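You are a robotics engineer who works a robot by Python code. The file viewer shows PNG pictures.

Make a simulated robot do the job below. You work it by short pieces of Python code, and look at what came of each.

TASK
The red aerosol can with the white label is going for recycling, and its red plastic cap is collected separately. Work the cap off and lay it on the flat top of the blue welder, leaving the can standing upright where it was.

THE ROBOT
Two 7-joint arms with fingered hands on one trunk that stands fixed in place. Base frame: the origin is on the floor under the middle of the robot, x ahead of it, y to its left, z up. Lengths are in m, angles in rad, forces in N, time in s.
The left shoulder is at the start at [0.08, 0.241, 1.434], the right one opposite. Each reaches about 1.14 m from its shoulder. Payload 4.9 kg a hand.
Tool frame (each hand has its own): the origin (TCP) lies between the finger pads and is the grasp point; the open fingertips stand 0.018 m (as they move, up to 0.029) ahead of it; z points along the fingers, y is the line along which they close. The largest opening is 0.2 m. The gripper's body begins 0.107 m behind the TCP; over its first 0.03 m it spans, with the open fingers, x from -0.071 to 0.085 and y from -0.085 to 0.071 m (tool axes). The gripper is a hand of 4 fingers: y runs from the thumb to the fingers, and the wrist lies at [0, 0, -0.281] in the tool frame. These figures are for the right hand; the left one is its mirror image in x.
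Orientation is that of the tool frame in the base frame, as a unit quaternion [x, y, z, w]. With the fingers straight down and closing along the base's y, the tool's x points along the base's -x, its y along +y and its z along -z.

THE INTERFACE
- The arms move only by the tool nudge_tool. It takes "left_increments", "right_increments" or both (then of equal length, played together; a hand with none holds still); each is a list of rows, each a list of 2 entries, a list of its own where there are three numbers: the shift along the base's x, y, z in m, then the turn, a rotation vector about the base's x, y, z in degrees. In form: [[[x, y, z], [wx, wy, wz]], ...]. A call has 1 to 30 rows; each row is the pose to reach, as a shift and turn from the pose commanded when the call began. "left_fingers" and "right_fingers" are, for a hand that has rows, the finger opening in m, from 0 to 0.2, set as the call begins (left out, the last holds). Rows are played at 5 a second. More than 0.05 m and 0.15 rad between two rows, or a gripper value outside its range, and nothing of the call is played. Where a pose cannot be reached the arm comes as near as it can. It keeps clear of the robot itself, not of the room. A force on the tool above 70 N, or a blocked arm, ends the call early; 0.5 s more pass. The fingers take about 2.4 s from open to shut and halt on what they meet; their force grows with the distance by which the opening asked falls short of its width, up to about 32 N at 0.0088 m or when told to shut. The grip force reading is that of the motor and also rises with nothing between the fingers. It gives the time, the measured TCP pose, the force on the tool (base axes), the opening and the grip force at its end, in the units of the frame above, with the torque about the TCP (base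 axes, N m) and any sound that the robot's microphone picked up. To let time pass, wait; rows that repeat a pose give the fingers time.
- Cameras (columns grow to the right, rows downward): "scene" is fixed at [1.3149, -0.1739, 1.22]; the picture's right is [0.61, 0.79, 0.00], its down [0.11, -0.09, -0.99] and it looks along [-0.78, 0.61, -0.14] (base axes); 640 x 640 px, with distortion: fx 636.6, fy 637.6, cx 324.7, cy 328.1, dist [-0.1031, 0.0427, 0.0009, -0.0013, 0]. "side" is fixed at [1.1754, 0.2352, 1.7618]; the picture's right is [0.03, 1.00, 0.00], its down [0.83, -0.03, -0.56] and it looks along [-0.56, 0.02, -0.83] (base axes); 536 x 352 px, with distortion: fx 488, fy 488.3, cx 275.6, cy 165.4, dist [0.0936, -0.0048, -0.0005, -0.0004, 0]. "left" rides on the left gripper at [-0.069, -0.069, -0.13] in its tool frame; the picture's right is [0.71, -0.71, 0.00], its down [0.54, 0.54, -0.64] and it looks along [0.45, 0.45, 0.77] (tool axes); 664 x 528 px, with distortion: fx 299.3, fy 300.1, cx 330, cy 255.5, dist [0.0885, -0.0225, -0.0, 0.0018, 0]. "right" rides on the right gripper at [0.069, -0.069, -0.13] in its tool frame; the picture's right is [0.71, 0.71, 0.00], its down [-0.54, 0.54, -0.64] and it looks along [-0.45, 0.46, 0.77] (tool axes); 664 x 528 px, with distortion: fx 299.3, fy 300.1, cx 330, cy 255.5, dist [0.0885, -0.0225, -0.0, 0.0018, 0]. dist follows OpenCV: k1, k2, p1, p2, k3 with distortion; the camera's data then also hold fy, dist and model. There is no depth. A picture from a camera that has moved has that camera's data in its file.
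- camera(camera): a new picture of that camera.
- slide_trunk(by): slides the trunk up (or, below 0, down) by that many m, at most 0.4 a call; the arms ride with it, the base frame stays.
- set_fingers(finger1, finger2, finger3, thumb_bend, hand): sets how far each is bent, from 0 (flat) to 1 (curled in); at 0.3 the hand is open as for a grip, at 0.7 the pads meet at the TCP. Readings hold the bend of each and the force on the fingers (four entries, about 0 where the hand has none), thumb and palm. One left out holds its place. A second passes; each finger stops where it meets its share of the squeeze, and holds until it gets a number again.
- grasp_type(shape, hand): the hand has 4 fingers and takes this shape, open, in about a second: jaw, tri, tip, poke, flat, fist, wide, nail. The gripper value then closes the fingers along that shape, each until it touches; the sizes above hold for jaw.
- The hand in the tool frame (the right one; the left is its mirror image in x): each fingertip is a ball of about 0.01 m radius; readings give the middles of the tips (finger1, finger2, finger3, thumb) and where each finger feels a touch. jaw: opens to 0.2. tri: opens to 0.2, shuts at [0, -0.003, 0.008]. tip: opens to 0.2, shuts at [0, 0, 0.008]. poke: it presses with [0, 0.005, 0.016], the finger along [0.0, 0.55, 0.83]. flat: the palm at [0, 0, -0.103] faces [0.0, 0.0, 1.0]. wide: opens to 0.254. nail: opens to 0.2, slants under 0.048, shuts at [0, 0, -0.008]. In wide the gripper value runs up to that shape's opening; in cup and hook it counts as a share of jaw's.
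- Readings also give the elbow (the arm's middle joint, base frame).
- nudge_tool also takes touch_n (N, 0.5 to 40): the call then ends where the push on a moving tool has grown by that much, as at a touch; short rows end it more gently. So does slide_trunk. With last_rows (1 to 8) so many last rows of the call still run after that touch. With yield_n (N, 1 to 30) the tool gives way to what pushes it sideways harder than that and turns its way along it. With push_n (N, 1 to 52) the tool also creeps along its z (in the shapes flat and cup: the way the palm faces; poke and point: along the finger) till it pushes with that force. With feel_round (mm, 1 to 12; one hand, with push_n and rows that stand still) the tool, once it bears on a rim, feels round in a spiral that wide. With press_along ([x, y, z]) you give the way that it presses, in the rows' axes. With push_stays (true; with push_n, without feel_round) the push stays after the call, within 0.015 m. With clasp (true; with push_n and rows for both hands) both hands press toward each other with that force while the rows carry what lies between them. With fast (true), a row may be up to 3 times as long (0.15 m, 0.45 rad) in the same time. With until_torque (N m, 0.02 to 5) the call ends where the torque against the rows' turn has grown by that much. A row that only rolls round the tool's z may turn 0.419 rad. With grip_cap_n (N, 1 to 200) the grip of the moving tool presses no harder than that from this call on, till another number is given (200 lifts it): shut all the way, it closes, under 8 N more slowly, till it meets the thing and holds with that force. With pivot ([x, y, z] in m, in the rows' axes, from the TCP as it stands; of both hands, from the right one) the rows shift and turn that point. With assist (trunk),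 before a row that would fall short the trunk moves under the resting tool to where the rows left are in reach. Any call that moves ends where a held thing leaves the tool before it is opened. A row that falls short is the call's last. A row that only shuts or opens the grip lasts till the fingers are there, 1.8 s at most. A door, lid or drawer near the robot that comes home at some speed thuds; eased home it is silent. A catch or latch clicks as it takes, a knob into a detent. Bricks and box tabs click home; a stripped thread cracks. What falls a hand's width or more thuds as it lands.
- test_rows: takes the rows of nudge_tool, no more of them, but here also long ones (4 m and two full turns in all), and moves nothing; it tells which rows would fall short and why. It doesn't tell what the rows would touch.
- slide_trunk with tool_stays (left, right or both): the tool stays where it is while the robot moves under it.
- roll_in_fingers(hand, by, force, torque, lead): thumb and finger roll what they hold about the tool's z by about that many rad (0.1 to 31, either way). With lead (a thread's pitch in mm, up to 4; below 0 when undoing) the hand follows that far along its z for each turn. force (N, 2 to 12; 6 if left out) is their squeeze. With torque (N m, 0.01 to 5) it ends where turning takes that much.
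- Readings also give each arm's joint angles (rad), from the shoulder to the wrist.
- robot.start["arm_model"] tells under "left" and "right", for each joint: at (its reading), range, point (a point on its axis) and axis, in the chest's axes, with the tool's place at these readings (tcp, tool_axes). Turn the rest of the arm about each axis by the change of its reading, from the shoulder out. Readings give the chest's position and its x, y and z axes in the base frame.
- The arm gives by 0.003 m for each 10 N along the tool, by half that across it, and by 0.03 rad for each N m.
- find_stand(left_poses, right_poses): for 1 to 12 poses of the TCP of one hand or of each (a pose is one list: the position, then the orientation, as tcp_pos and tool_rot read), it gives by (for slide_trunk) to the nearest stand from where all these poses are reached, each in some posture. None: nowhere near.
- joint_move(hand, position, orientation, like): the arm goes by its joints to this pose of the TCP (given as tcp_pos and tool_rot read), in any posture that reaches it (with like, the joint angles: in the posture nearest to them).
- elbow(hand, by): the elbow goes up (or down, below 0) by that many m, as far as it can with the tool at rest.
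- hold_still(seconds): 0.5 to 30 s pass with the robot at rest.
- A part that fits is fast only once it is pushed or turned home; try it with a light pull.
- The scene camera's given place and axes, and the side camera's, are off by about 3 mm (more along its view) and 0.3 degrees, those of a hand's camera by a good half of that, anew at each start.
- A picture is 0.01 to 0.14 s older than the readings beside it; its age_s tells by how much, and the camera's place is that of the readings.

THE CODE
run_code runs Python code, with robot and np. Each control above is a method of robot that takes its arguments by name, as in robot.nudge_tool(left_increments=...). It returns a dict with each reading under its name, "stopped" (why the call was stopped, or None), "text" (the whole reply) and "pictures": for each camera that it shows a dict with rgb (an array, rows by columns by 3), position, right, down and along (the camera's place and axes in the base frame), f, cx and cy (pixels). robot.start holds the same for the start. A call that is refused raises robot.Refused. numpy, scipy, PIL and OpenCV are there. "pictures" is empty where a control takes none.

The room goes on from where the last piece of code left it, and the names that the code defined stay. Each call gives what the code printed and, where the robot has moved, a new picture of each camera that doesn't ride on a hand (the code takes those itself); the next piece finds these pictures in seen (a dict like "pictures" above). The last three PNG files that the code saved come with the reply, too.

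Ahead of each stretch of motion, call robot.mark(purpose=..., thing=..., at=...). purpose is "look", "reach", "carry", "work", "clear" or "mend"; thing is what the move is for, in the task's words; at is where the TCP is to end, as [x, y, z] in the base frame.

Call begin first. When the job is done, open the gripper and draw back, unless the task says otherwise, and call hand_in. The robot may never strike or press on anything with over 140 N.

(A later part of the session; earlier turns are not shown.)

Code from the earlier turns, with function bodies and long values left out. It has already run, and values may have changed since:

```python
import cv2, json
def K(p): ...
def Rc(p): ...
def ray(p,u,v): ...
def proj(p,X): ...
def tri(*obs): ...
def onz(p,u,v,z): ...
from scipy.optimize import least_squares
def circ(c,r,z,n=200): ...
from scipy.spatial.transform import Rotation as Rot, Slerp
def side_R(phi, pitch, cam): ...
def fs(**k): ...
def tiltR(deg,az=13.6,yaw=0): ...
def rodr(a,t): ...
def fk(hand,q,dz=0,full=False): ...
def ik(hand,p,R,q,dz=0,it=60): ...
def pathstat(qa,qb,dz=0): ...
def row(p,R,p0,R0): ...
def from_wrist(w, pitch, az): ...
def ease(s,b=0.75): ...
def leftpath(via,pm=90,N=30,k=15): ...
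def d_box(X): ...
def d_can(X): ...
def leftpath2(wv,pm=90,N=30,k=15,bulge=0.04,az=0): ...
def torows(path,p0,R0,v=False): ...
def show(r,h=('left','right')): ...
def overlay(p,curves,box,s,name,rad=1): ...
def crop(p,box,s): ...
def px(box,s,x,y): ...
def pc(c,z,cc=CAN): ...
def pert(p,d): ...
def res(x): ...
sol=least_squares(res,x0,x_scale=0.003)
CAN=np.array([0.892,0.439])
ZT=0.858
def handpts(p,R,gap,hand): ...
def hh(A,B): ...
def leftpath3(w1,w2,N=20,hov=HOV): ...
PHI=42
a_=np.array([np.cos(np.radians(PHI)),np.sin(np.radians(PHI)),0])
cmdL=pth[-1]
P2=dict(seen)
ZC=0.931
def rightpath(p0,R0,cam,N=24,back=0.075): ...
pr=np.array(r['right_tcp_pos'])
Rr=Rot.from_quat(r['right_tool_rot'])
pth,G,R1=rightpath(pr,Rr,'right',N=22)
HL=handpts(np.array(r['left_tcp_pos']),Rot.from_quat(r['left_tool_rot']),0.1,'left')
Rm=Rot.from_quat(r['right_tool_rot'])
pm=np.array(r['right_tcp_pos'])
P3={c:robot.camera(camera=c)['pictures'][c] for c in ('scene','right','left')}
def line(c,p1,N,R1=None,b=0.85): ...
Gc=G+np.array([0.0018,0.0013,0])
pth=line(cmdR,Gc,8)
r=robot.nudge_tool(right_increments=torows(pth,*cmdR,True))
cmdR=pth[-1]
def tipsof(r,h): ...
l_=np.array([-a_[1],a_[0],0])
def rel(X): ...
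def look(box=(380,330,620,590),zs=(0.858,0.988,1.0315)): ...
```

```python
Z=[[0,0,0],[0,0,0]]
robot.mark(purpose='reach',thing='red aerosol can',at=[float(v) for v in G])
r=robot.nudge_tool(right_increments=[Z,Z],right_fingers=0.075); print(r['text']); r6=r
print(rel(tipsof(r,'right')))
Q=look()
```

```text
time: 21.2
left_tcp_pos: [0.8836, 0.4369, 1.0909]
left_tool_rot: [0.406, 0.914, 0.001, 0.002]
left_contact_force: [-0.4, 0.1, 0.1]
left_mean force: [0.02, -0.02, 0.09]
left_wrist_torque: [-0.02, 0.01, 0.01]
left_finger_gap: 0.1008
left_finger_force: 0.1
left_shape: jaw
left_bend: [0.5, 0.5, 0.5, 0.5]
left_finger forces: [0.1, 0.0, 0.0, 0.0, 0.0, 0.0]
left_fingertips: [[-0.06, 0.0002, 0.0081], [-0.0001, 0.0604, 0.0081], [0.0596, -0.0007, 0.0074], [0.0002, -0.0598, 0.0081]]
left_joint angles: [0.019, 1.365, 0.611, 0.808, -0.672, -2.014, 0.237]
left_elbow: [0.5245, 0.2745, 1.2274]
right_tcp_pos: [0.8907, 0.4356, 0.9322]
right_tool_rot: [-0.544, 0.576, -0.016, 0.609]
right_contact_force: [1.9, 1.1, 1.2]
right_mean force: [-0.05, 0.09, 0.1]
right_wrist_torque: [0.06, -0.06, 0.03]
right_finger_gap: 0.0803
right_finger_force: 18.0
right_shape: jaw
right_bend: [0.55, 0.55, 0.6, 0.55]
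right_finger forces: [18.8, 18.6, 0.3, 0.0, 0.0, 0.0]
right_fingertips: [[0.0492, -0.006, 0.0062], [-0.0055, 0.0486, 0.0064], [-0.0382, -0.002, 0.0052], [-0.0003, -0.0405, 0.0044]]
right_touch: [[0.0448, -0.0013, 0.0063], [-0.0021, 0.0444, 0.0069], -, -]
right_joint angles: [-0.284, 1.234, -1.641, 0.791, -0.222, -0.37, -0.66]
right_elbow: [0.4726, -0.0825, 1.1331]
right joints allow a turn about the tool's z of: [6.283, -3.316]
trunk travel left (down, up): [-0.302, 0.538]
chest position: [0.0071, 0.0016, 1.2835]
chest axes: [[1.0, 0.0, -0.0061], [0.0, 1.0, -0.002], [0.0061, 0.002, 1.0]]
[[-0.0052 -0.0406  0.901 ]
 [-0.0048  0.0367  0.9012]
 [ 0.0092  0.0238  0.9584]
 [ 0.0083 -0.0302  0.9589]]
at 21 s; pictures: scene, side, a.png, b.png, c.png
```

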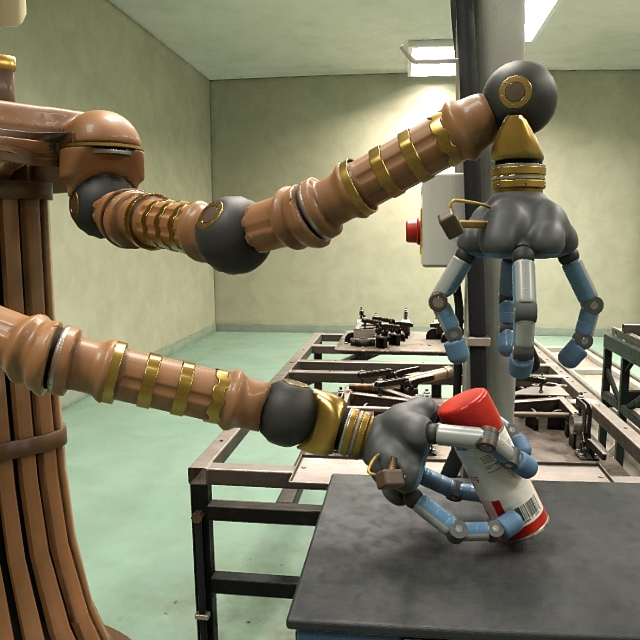

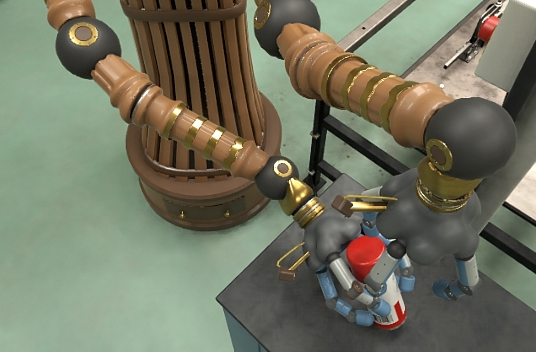

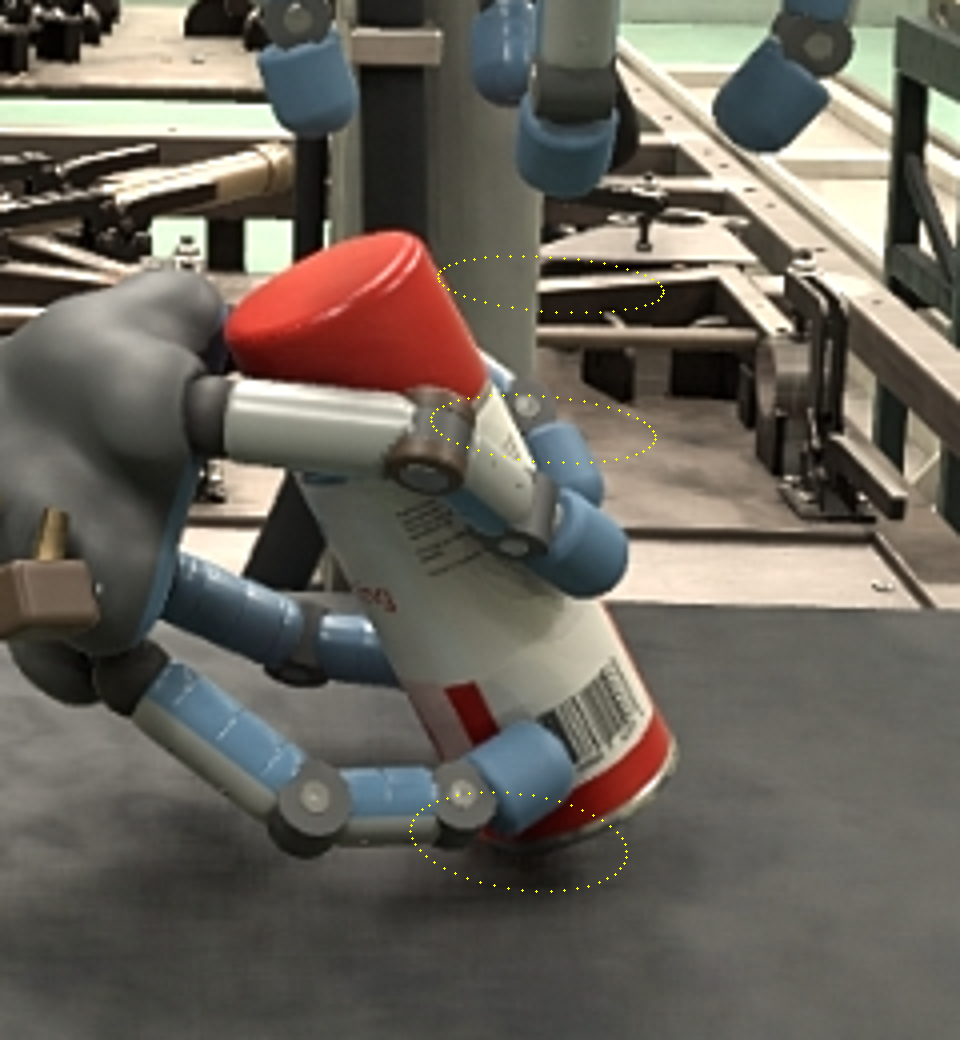

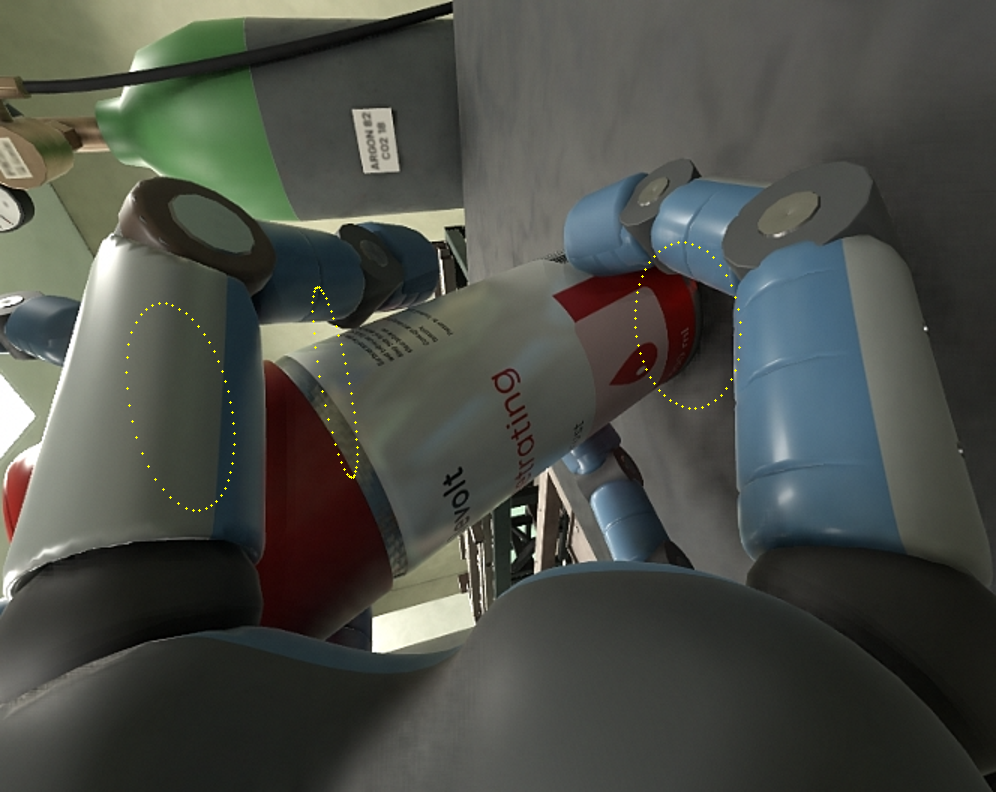

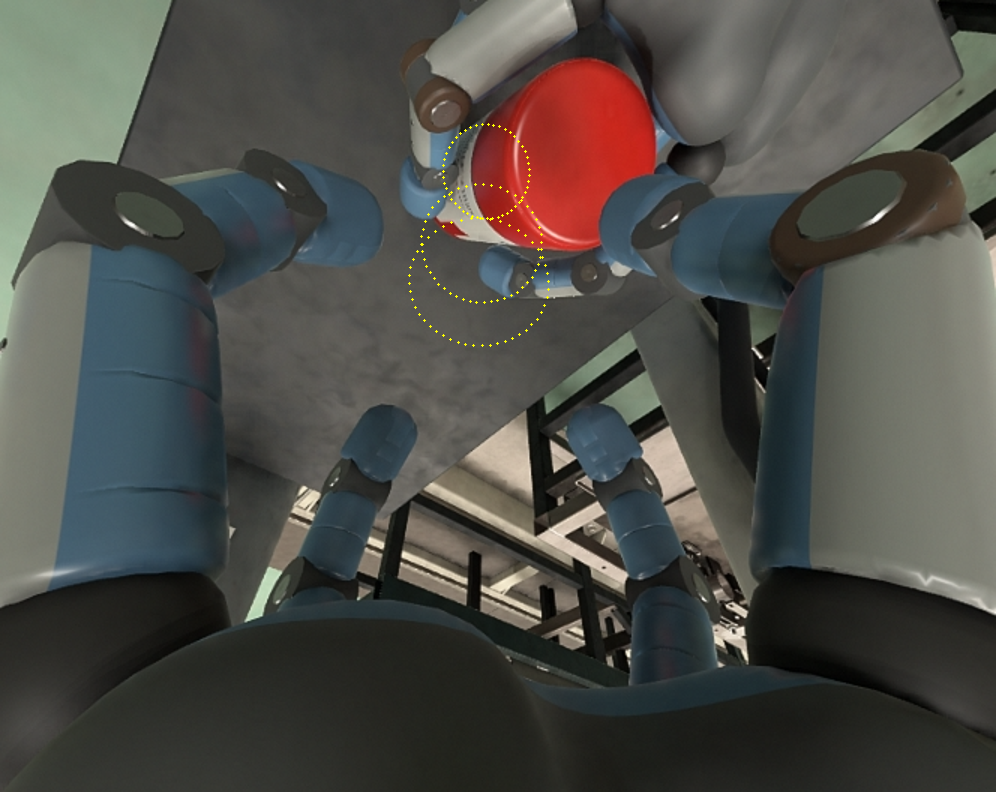

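```python
Q6=Q; Q6['side']=robot.camera(camera='side')['pictures']['side']
dS=sol.x[11:17]; dD=sol.x[17:23]
sc=pert(Q6['scene'],dS); sd_=pert(Q6['side'],dD)
def rings(b,u,hs=(0,0.130,0.1735),r=0.032,n=60):
    u=np.array(u)/np.linalg.norm(u); e1=np.cross(l_,u); e1/=np.linalg.norm(e1); e2=np.cross(u,e1); t=np.linspace(0,2*np.pi,n)
    return [b+h*u+r*(np.outer(np.cos(t),e1)+np.outer(np.sin(t),e2)) for h in hs]
def pose(x):
    b=np.array([*CAN,0])+x[0]*a_+x[1]*l_+[0,0,x[2]]; u=np.array([0,0,1.])*np.cos(x[3])-a_*np.sin(x[3])+l_*x[4]; return b,u/np.linalg.norm(u)
bs=(380,330); pts=[]
for x,y in [(228,330),(250,295),(310,256),(380,234),(412,238)]: pts.append((sc,2,px(bs,4,x,y)))
for x,y in [(678,755),(660,795),(610,830),(550,850),(505,848)]: pts.append((sc,0,px(bs,4,x,y)))
for x,y in [(585,60),(630,77),(654,130),(648,185),(575,248)]: pts.append((Q6['left'],2,px((0,0),1.5,x,y)))
for x,y in [(276,364),(312,400),(350,465),(380,530),(392,575)]: pts.append((Q6['right'],1,px((0,0),1.5,x,y)))
def rs(x,pts):
    Rg=rings(*pose(x),n=400); return np.array([np.linalg.norm(proj(p,Rg[k])-uv,axis=1).min() for p,k,uv in pts])
s2=least_squares(rs,[0.01,0,0.875,0.5,0],args=(pts,),x_scale=[.002,.002,.002,.02,.02],diff_step=None,method='lm')
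from scipy.optimize import minimize
s2=minimize(lambda x:(rs(x*[.01,.01,.01,.1,.1],pts)**2).sum(),s2.x/[.01,.01,.01,.1,.1],method='Nelder-Mead',options=dict(maxiter=800))
xx=s2.x*[.01,.01,.01,.1,.1]; print(xx,np.degrees(xx[3]),rs(xx,pts).round(1))
b,u=pose(xx); Rg=rings(b,u); low=Rg[0][Rg[0][:,2].argmin()]; print('lowest rim',rel(low))
pin=tipsof(r6,'right')[:2].mean(0); e1=np.cross(l_,u); print('pinch',rel(pin),'up the axis',(pin-b)@u,'off the axis',(pin-b)@e1)
overlay(sc,Rg,(380,330,620,590),4,'a.png'); overlay(Q6['right'],Rg,(0,0,664,528),1.5,'b.png'); overlay(sd_,Rg,(320,220,440,340),7,'c.png')
```

```text
[ 0.0145 -0.004   0.8748  0.4804 -0.0244] 27.522911738022614 [1.7 0.5 0.1 0.7 2.  0.8 1.2 0.6 0.3 0.4 1.4 1.3 0.7 0.6 1.2 0.7 1.5 0.3
 0.8 1. ]
lowest rim [[-0.0138 -0.0057  0.86  ]]
pinch [[-0.005  -0.002   0.9011]] up the axis 0.03230256179861781 off the axis -0.005155435334426231
at 22 s; pictures: a.png, b.png, c.png
```

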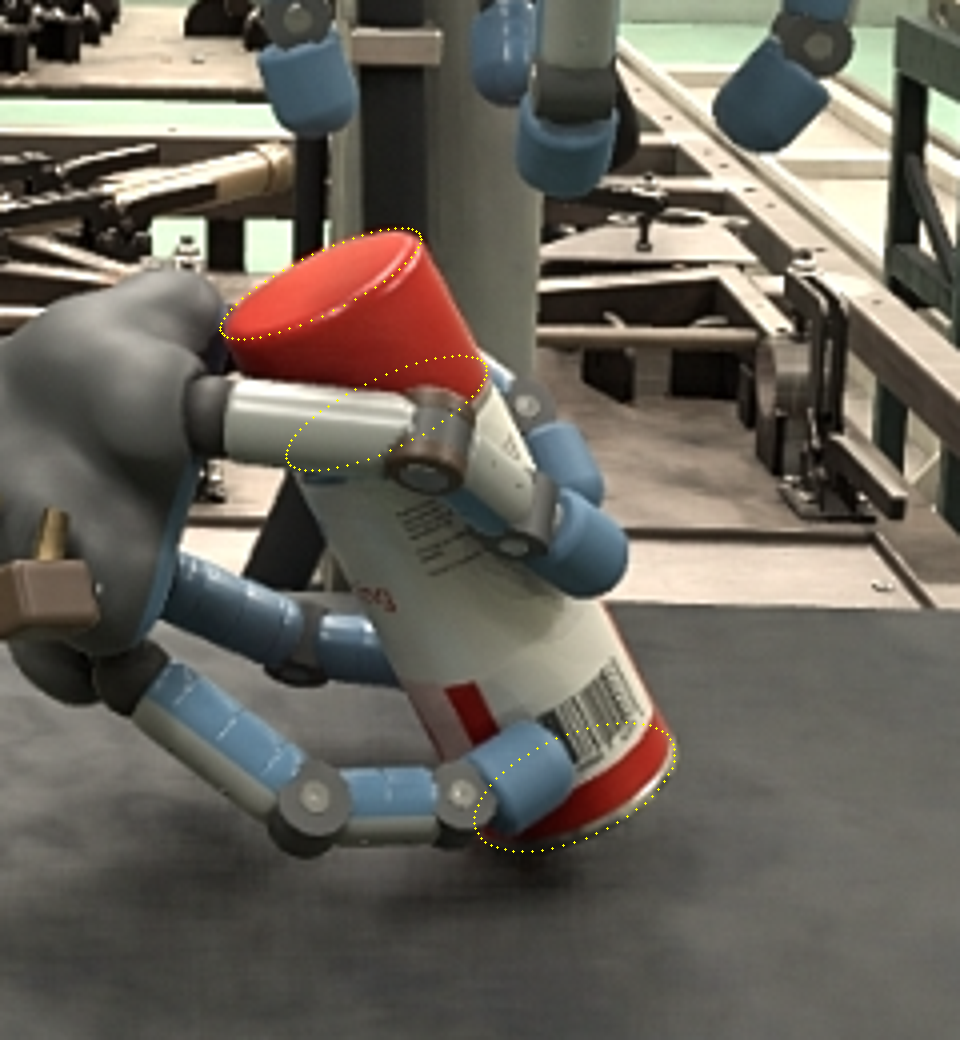

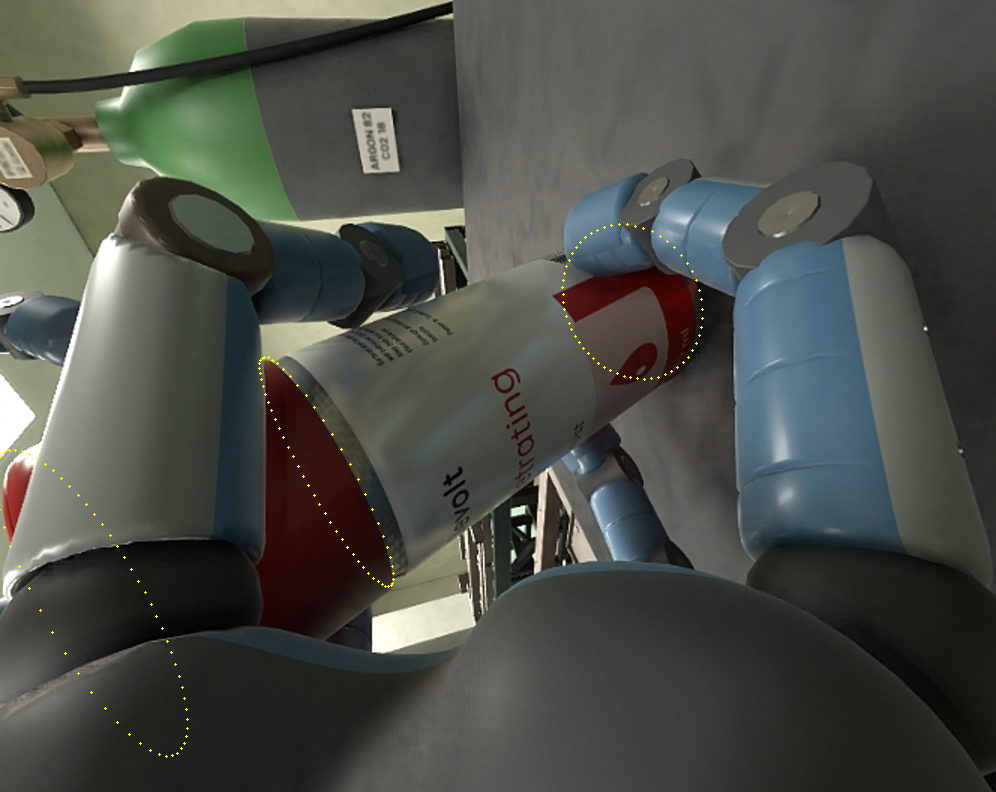

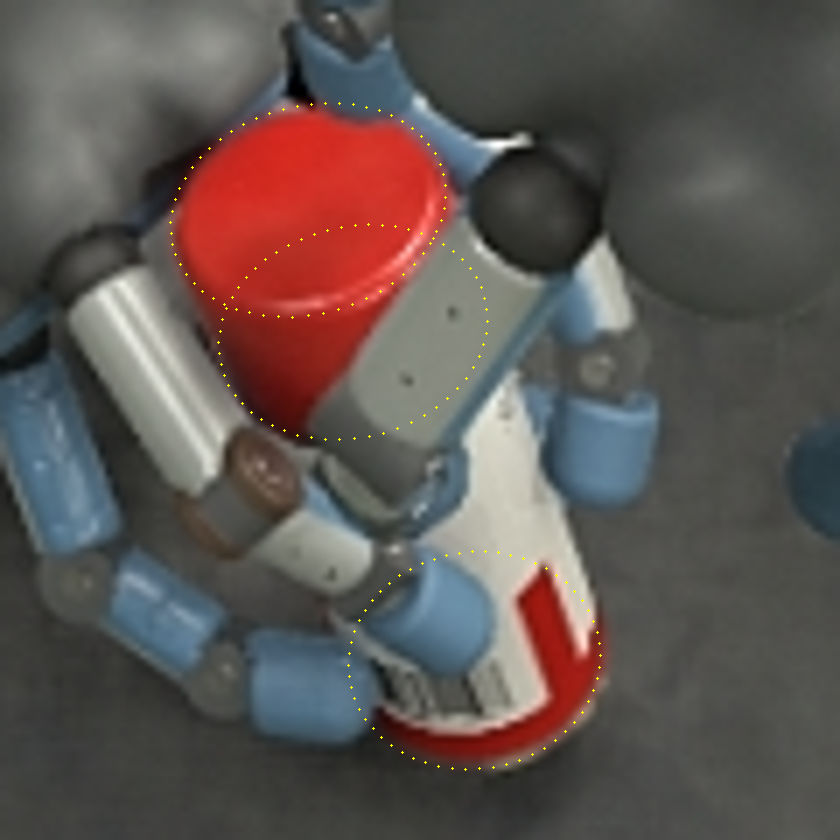

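```python
robot.mark(purpose='mend',thing='red aerosol can',at=[float(v) for v in r6['right_tcp_pos']])
r=robot.set_fingers(finger3=0.46,thumb_bend=0.46,hand='right'); r7=r
def showR(r,h='right'):
    print('stopped',r['stopped'],r.get('time'),{k:v for k,v in r.items() if 'sound' in k})
    for n in ['tcp_pos','tool_rot','contact_force','mean force','wrist_torque','finger_gap','finger_force','bend','finger forces','fingertips','touch','joint angles']: print(' ',h,n,r.get(h+'_'+n))
    print(rel(tipsof(r,h)))
showR(r)
```

```text
stopped None 23.3 {}
  right tcp_pos [0.89, 0.4353, 0.933]
  right tool_rot [-0.545, 0.577, -0.015, 0.608]
  right contact_force [1.0, -1.0, -1.0]
  right mean force [-0.18, -0.03, -0.04]
  right wrist_torque [0.06, 0.02, 0.02]
  right finger_gap 0.0549
  right finger_force 14.3
  right bend [0.56, 0.56, 0.49, 0.46]
  right finger forces [14.3, 13.9, 0.0, 0.0, 0.1, 0.4]
  right fingertips [[0.0457, -0.0087, 0.0052], [-0.0089, 0.0462, 0.0051], [-0.0631, -0.0004, 0.0038], [-0.0003, -0.0619, 0.0049]]
  right touch [[0.0411, -0.0053, 0.0065], [-0.0052, 0.0413, 0.0061], None, None]
  right joint angles [-0.281, 1.234, -1.642, 0.796, -0.216, -0.374, -0.663]
[[-0.0058 -0.0398  0.9062]
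 [-0.0058  0.0377  0.9064]
 [ 0.0115  0.0427  0.9755]
 [ 0.0121 -0.0452  0.974 ]]
at 23 s; pictures: scene, side
```

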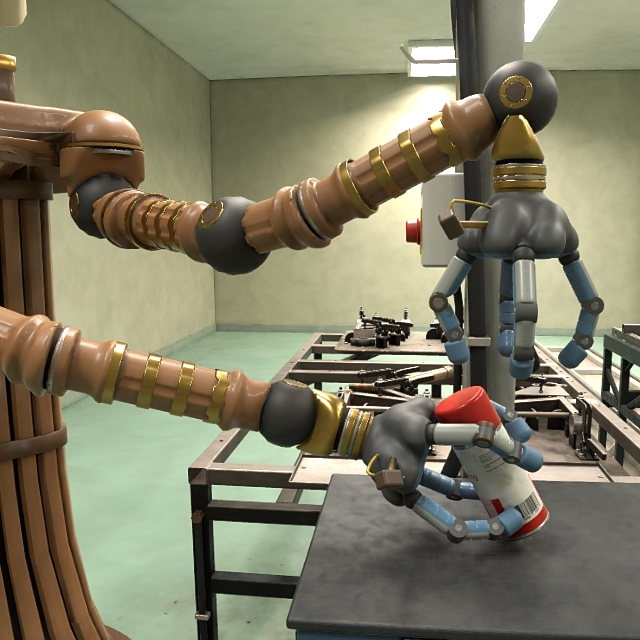

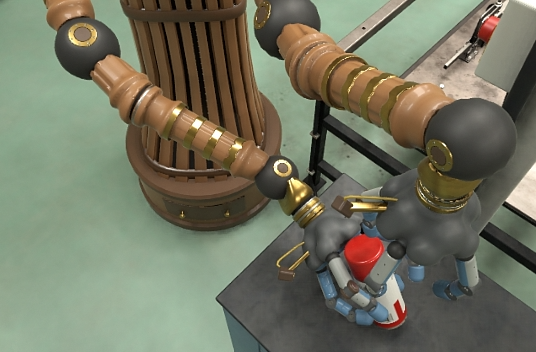

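```python
Q7={c:robot.camera(camera=c)['pictures'][c] for c in ('scene','right','left','side')}
sc=pert(Q7['scene'],dS)
overlay(sc,Rg,(380,330,620,590),4,'a.png'); overlay(Q7['right'],Rg,(0,0,664,528),1.5,'b.png'); overlay(Q7['left'],Rg,(0,0,664,528),1.5,'c.png')
print(r7['text'])
```

```text
time: 23.3
left_tcp_pos: [0.884, 0.4369, 1.0905]
left_tool_rot: [0.406, 0.914, 0.001, 0.002]
left_contact_force: [-0.2, 0.1, 0.3]
left_mean force: [-0.07, -0.06, -0.12]
left_wrist_torque: [-0.01, -0.03, -0.01]
left_finger_gap: 0.1008
left_finger_force: 0.1
left_shape: jaw
left_bend: [0.5, 0.5, 0.5, 0.5]
left_finger forces: [0.0, 0.1, 0.0, 0.1, 0.0, 0.0]
left_fingertips: [[-0.06, 0.0002, 0.0081], [-0.0001, 0.0604, 0.0081], [0.0596, -0.0007, 0.0074], [0.0002, -0.0598, 0.0081]]
left_joint angles: [0.019, 1.365, 0.611, 0.808, -0.672, -2.014, 0.237]
left_elbow: [0.5245, 0.2745, 1.2274]
right_tcp_pos: [0.89, 0.4353, 0.933]
right_tool_rot: [-0.545, 0.577, -0.015, 0.608]
right_contact_force: [1.0, -1.0, -1.0]
right_mean force: [-0.18, -0.03, -0.04]
right_wrist_torque: [0.06, 0.02, 0.02]
right_finger_gap: 0.0549
right_finger_force: 14.3
right_shape: fingers
right_bend: [0.56, 0.56, 0.49, 0.46]
right_finger forces: [14.3, 13.9, 0.0, 0.0, 0.1, 0.4]
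right_fingertips: [[0.0457, -0.0087, 0.0052], [-0.0089, 0.0462, 0.0051], [-0.0631, -0.0004, 0.0038], [-0.0003, -0.0619, 0.0049]]
right_touch: [[0.0411, -0.0053, 0.0065], [-0.0052, 0.0413, 0.0061], -, -]
right_joint angles: [-0.281, 1.234, -1.642, 0.796, -0.216, -0.374, -0.663]
right_elbow: [0.4728, -0.0834, 1.1321]
trunk travel left (down, up): [-0.302, 0.538]
chest position: [0.0076, 0.0017, 1.2833]
chest axes: [[1.0, 0.0, -0.0064], [0.0, 1.0, -0.0021], [0.0064, 0.0021, 1.0]]
at 23 s; pictures: a.png, b.png, c.png
```

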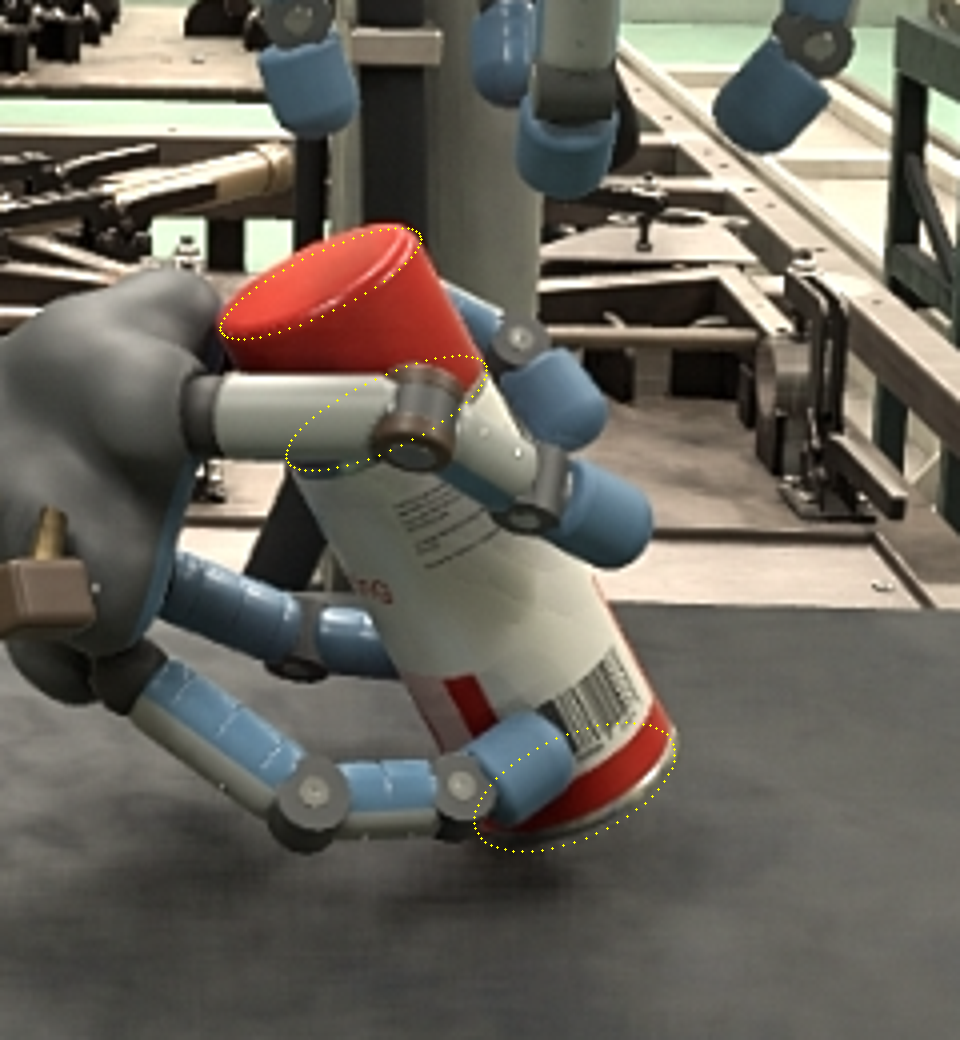

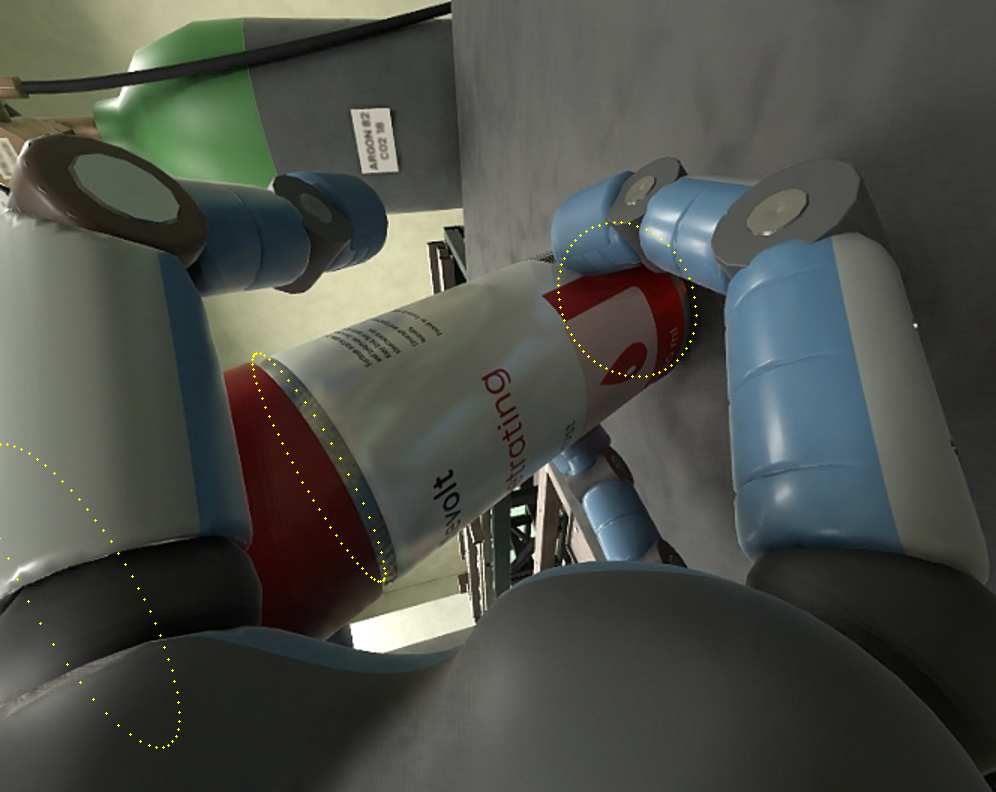

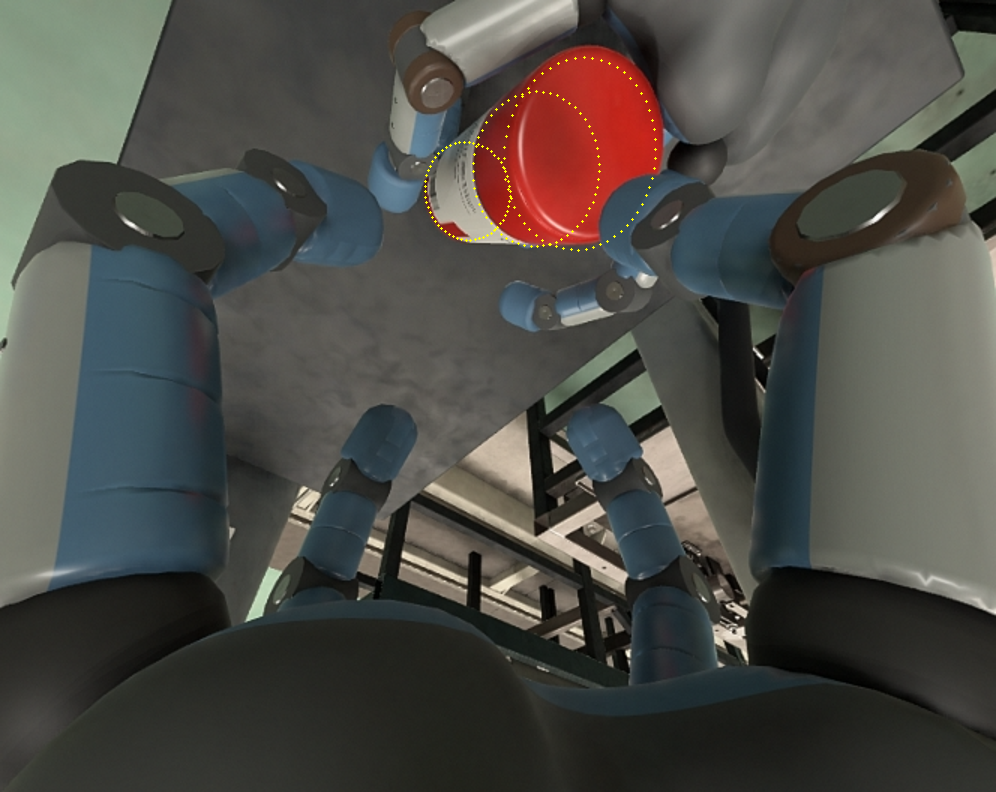

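```python
p0,R0=cmdR; up=np.array([0,0,1.])
d,h=0.0287,0.034
def off(th): th=np.radians(th); return (d*np.cos(th)-h*np.sin(th))*a_+(d*np.sin(th)+h*np.cos(th))*up
pA=p0-0.017*a_+0.002*l_-0.0045*up
pth=line(cmdR,pA,4)
for i in range(1,11):
    th=28.5*(1-ease(i/10,0.6)); pth.append((pA+off(th)-off(28.5)-0.0015*min(1,i/3)*up,R0))
print(rel(pth[-1][0]))
robot.mark(purpose='mend',thing='red aerosol can',at=[float(v) for v in pth[-1][0]])
r=robot.nudge_tool(right_increments=torows(pth,*cmdR,True),touch_n=12); r8=r
showR(r)
if r['stopped'] is None: cmdR=pth[-1]
Q=look()
```

```text
[[-0.0001  0.0018  0.9154]]
max step 0.0058 0.0
stopped None 26.4 {}
  right tcp_pos [0.8902, 0.4386, 0.9167]
  right tool_rot [-0.546, 0.577, -0.016, 0.607]
  right contact_force [-0.8, -0.9, 2.6]
  right mean force None
  right wrist_torque [-0.08, 0.04, -0.02]
  right finger_gap 0.0516
  right finger_force 13.9
  right bend [0.57, 0.56, 0.49, 0.46]
  right finger forces [14.2, 13.6, 0.1, 0.0, 0.1, 0.0]
  right fingertips [[0.0428, -0.0105, 0.0057], [-0.0114, 0.0455, 0.0051], [-0.0631, -0.0004, 0.0038], [-0.0003, -0.0619, 0.0049]]
  right touch [[0.0386, -0.0053, 0.0056], [-0.0058, 0.0408, 0.0058], None, None]
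  right joint angles [-0.312, 1.206, -1.613, 0.737, -0.269, -0.346, -0.641]
[[-0.0022 -0.0368  0.8931]
 [-0.0029  0.0412  0.8921]
 [ 0.0139  0.0452  0.9591]
 [ 0.0146 -0.0427  0.9578]]
at 26 s; pictures: scene, side, a.png, b.png, c.png
```

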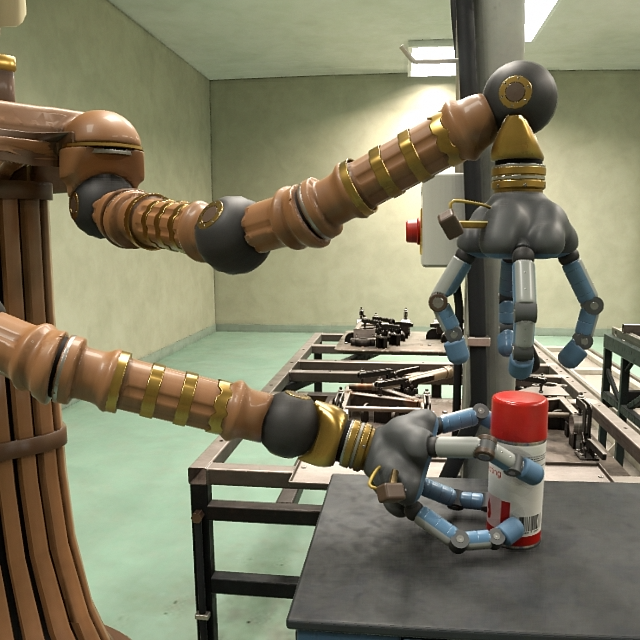

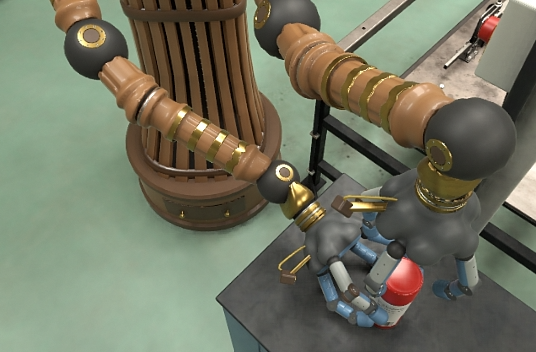

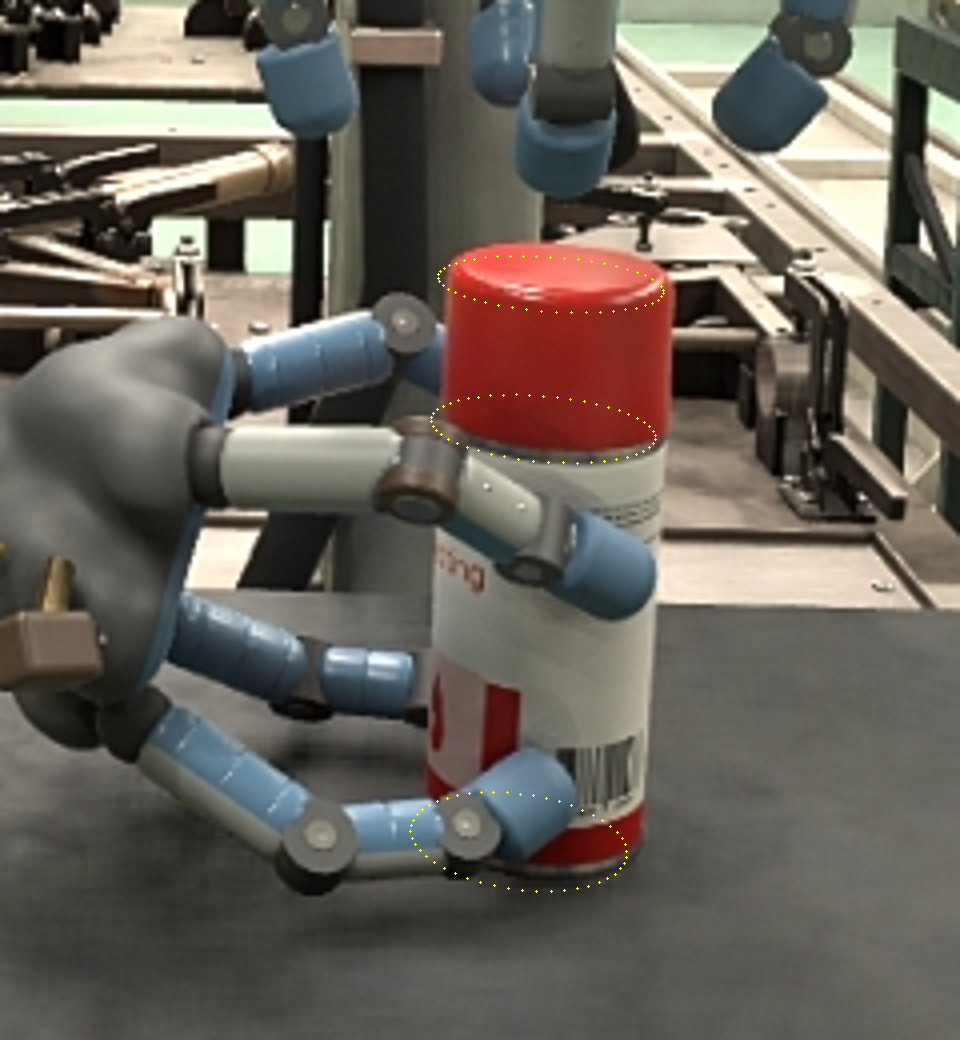

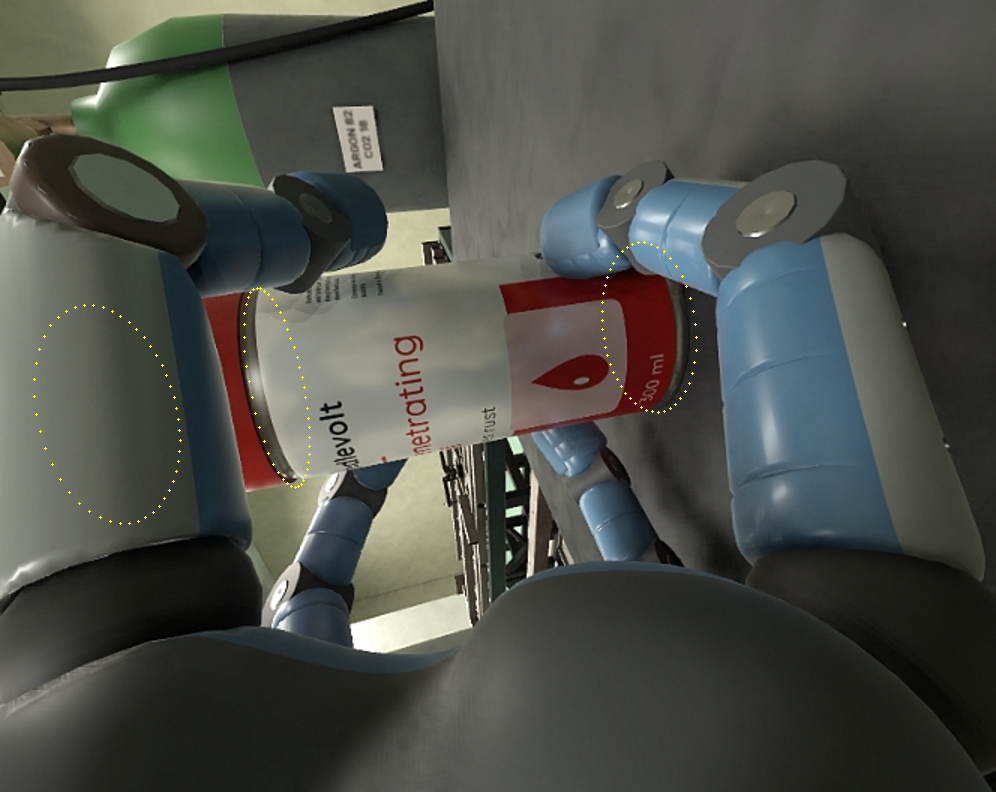

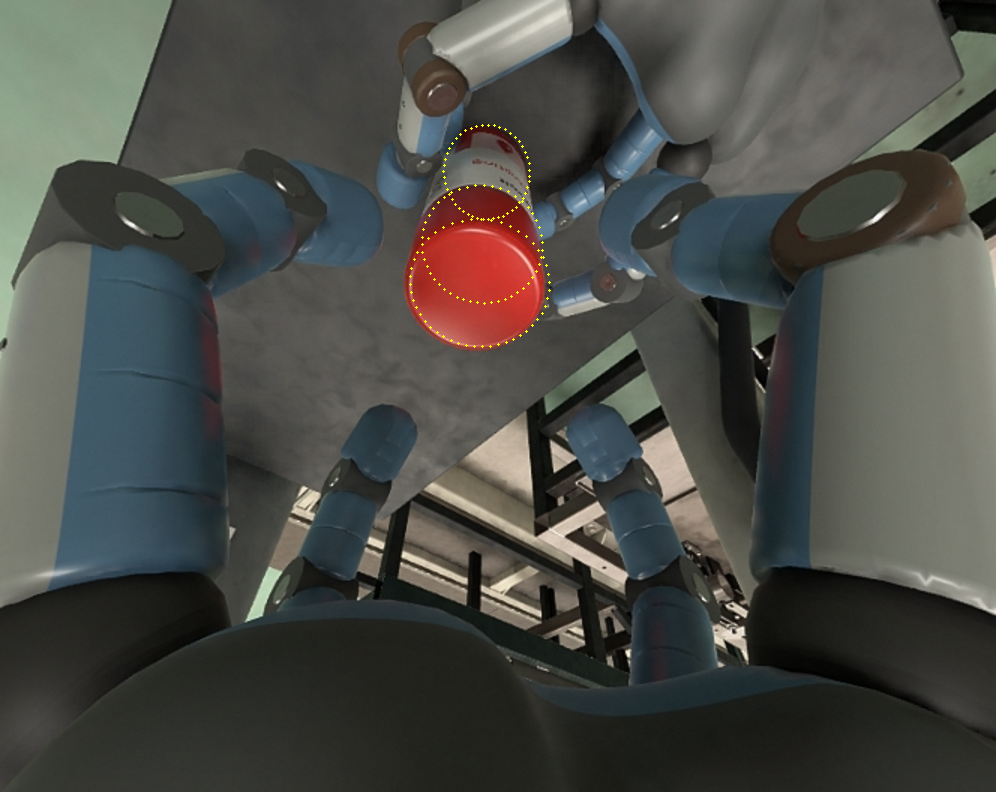

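```python
def redmask(im):
    im=im.astype(float); return (im[...,0]>90)&(im[...,0]>1.7*im[...,1])&(im[...,0]>1.7*im[...,2])
def capfit(p,c0,z=1.0315,r=0.032):
    m=redmask(p['rgb']).astype(np.uint8); cs,_=cv2.findContours(m,cv2.RETR_EXTERNAL,cv2.CHAIN_APPROX_NONE); C=max(cs,key=cv2.contourArea)[:,0].astype(float)
    X=np.array([onz(p,u,v,z) for u,v in C])[:,:2]; d=np.array(c0)-p['position'][:2]; d/=np.linalg.norm(d)
    X=X[(X-c0)@d>0.004]
    s=least_squares(lambda x:np.linalg.norm(X-x[:2],axis=1)-x[2],[*c0,r],loss='soft_l1',f_scale=0.0005); return s.x
f0=capfit(P2['left'],CAN); f1=capfit(Q['left'],CAN); print(f0,f1,f1-f0)
CAN0=CAN.copy(); CANn=CAN+(f1-f0)[:2]; print(CANn)
pLm=np.array(r8['left_tcp_pos']); tgtL=np.array([*CANn,1.026]); cL=cmdL[0]+(tgtL-pLm)
print(robot.test_rows(left_increments=[row(cL,cmdL[1],*cmdL),row(cL+[0,0,0.03],cmdL[1],*cmdL),row(cL+[0,0,0.06],cmdL[1],*cmdL)])['text'])
for pitch,zc in [(6,0.935),(7,0.934),(4,0.937)]:
    R=side_R(PHI,pitch,'right'); g=np.array([*CANn,zc])-0.007*a_
    for gap in (0.11,0.09):
        H=handpts(g,R,gap,'right'); print(pitch,zc,gap,'table',round((H[0][:,2]-H[1]).min()-ZT,4),'hands',round(hh(H,handpts(tgtL,cmdL[1],0.064,'left')),4))
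print('now',hh(handpts(np.array(r8['right_tcp_pos']),cmdR[1],0.11,'right'),handpts(tgtL,cmdL[1],0.1,'left')))
```

```text
[0.8925 0.4385 0.0324] [0.8946 0.4405 0.0321] [ 0.0021  0.0021 -0.0003]
[0.8941 0.4411]
every row is in reach
left fingertips at the last pose, as now bent (base frame): [[0.935, 0.398, 1.078], [0.939, 0.483, 1.078], [0.855, 0.487, 1.077], [0.85, 0.402, 1.077]]
6 0.935 0.11 table 0.0051 hands 0.01
6 0.935 0.09 table 0.0074 hands 0.0138
7 0.934 0.11 table 0.0051 hands 0.0102
7 0.934 0.09 table 0.0074 hands 0.0139
4 0.937 0.11 table 0.005 hands 0.0086
4 0.937 0.09 table 0.0073 hands 0.0137
now 0.019612896303388395
at 26 s; pictures: scene, side
```

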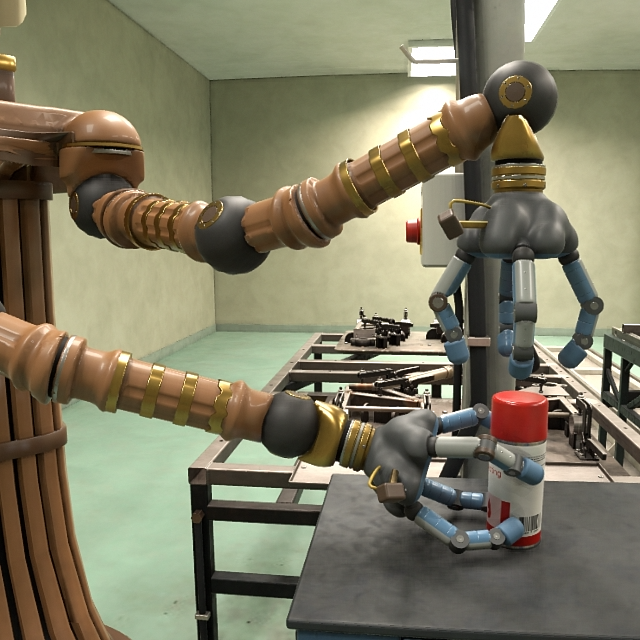

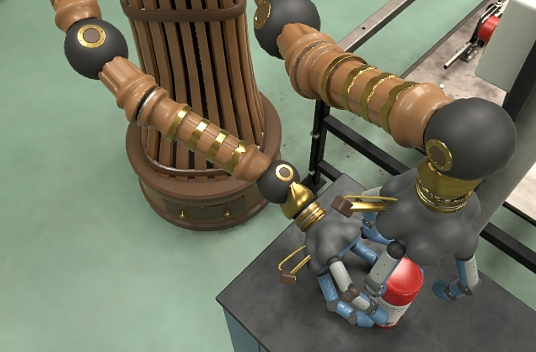

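```python
CAN=np.array([0.8943,0.4408]); tgtL=np.array([*CAN,1.024]); cL=cmdL[0]+(tgtL-pLm)
p0,R0=cmdL; pth=[]
for i in range(1,9):
    s=ease(i/8,0.85); sx=ease(min(1,i/5),0.85); p=p0+(cL-p0)*np.array([sx,sx,s]); pth.append((p,R0))
robot.mark(purpose='reach',thing='red plastic cap',at=[float(v) for v in tgtL])
r=robot.nudge_tool(left_increments=torows(pth,*cmdL,True)); cmdL=pth[-1]; r9=r
showR(r,'left'); showR(r,'right')
Q=look(); print(capfit(Q['left'],CAN))
```

```text
max step 0.012 0.0
stopped None 28.3 {}
  left tcp_pos [0.8941, 0.4424, 1.0237]
  left tool_rot [0.406, 0.914, 0.001, 0.002]
  left contact_force [-0.5, -0.8, -0.9]
  left mean force None
  left wrist_torque [0.0, 0.0, 0.04]
  left finger_gap 0.1008
  left finger_force 0.0
  left bend [0.5, 0.5, 0.5, 0.5]
  left finger forces [0.1, 0.0, 0.0, 0.1, 0.0, 0.0]
  left fingertips [[-0.06, 0.0002, 0.0081], [-0.0001, 0.0604, 0.0081], [0.0596, -0.0007, 0.0074], [0.0002, -0.0598, 0.0081]]
  left touch None
  left joint angles [0.035, 1.306, 0.623, 0.75, -0.641, -1.913, 0.264]
[[ 0.0013 -0.0587  1.0158]
 [ 0.0613  0.0013  1.0158]
 [ 0.0001  0.0609  1.0161]
 [-0.0588  0.0014  1.0154]]
stopped None 28.3 {}
  right tcp_pos [0.8899, 0.4389, 0.9163]
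  right tool_rot [-0.547, 0.577, -0.018, 0.606]
  right contact_force [0.1, -1.2, 2.6]
  right mean force None
  right wrist_torque [-0.05, 0.02, -0.01]
  right finger_gap 0.0514
  right finger_force 13.7
  right bend [0.57, 0.57, 0.49, 0.46]
  right finger forces [14.6, 13.3, 0.0, 0.0, 0.0, 0.1]
  right fingertips [[0.043, -0.0117, 0.0045], [-0.0114, 0.0455, 0.0051], [-0.0631, -0.0004, 0.0038], [-0.0003, -0.0619, 0.0049]]
  right touch [[0.039, -0.0071, 0.0059], [-0.0064, 0.0399, 0.0069], None, None]
  right joint angles [-0.312, 1.206, -1.613, 0.737, -0.269, -0.347, -0.641]
[[-0.0062 -0.0372  0.8939]
 [-0.0059  0.0417  0.8916]
 [ 0.0111  0.0459  0.9585]
 [ 0.0117 -0.042   0.9575]]
[0.8939 0.4433 0.0326]
at 28 s; pictures: scene, side, a.png, b.png, c.png
```

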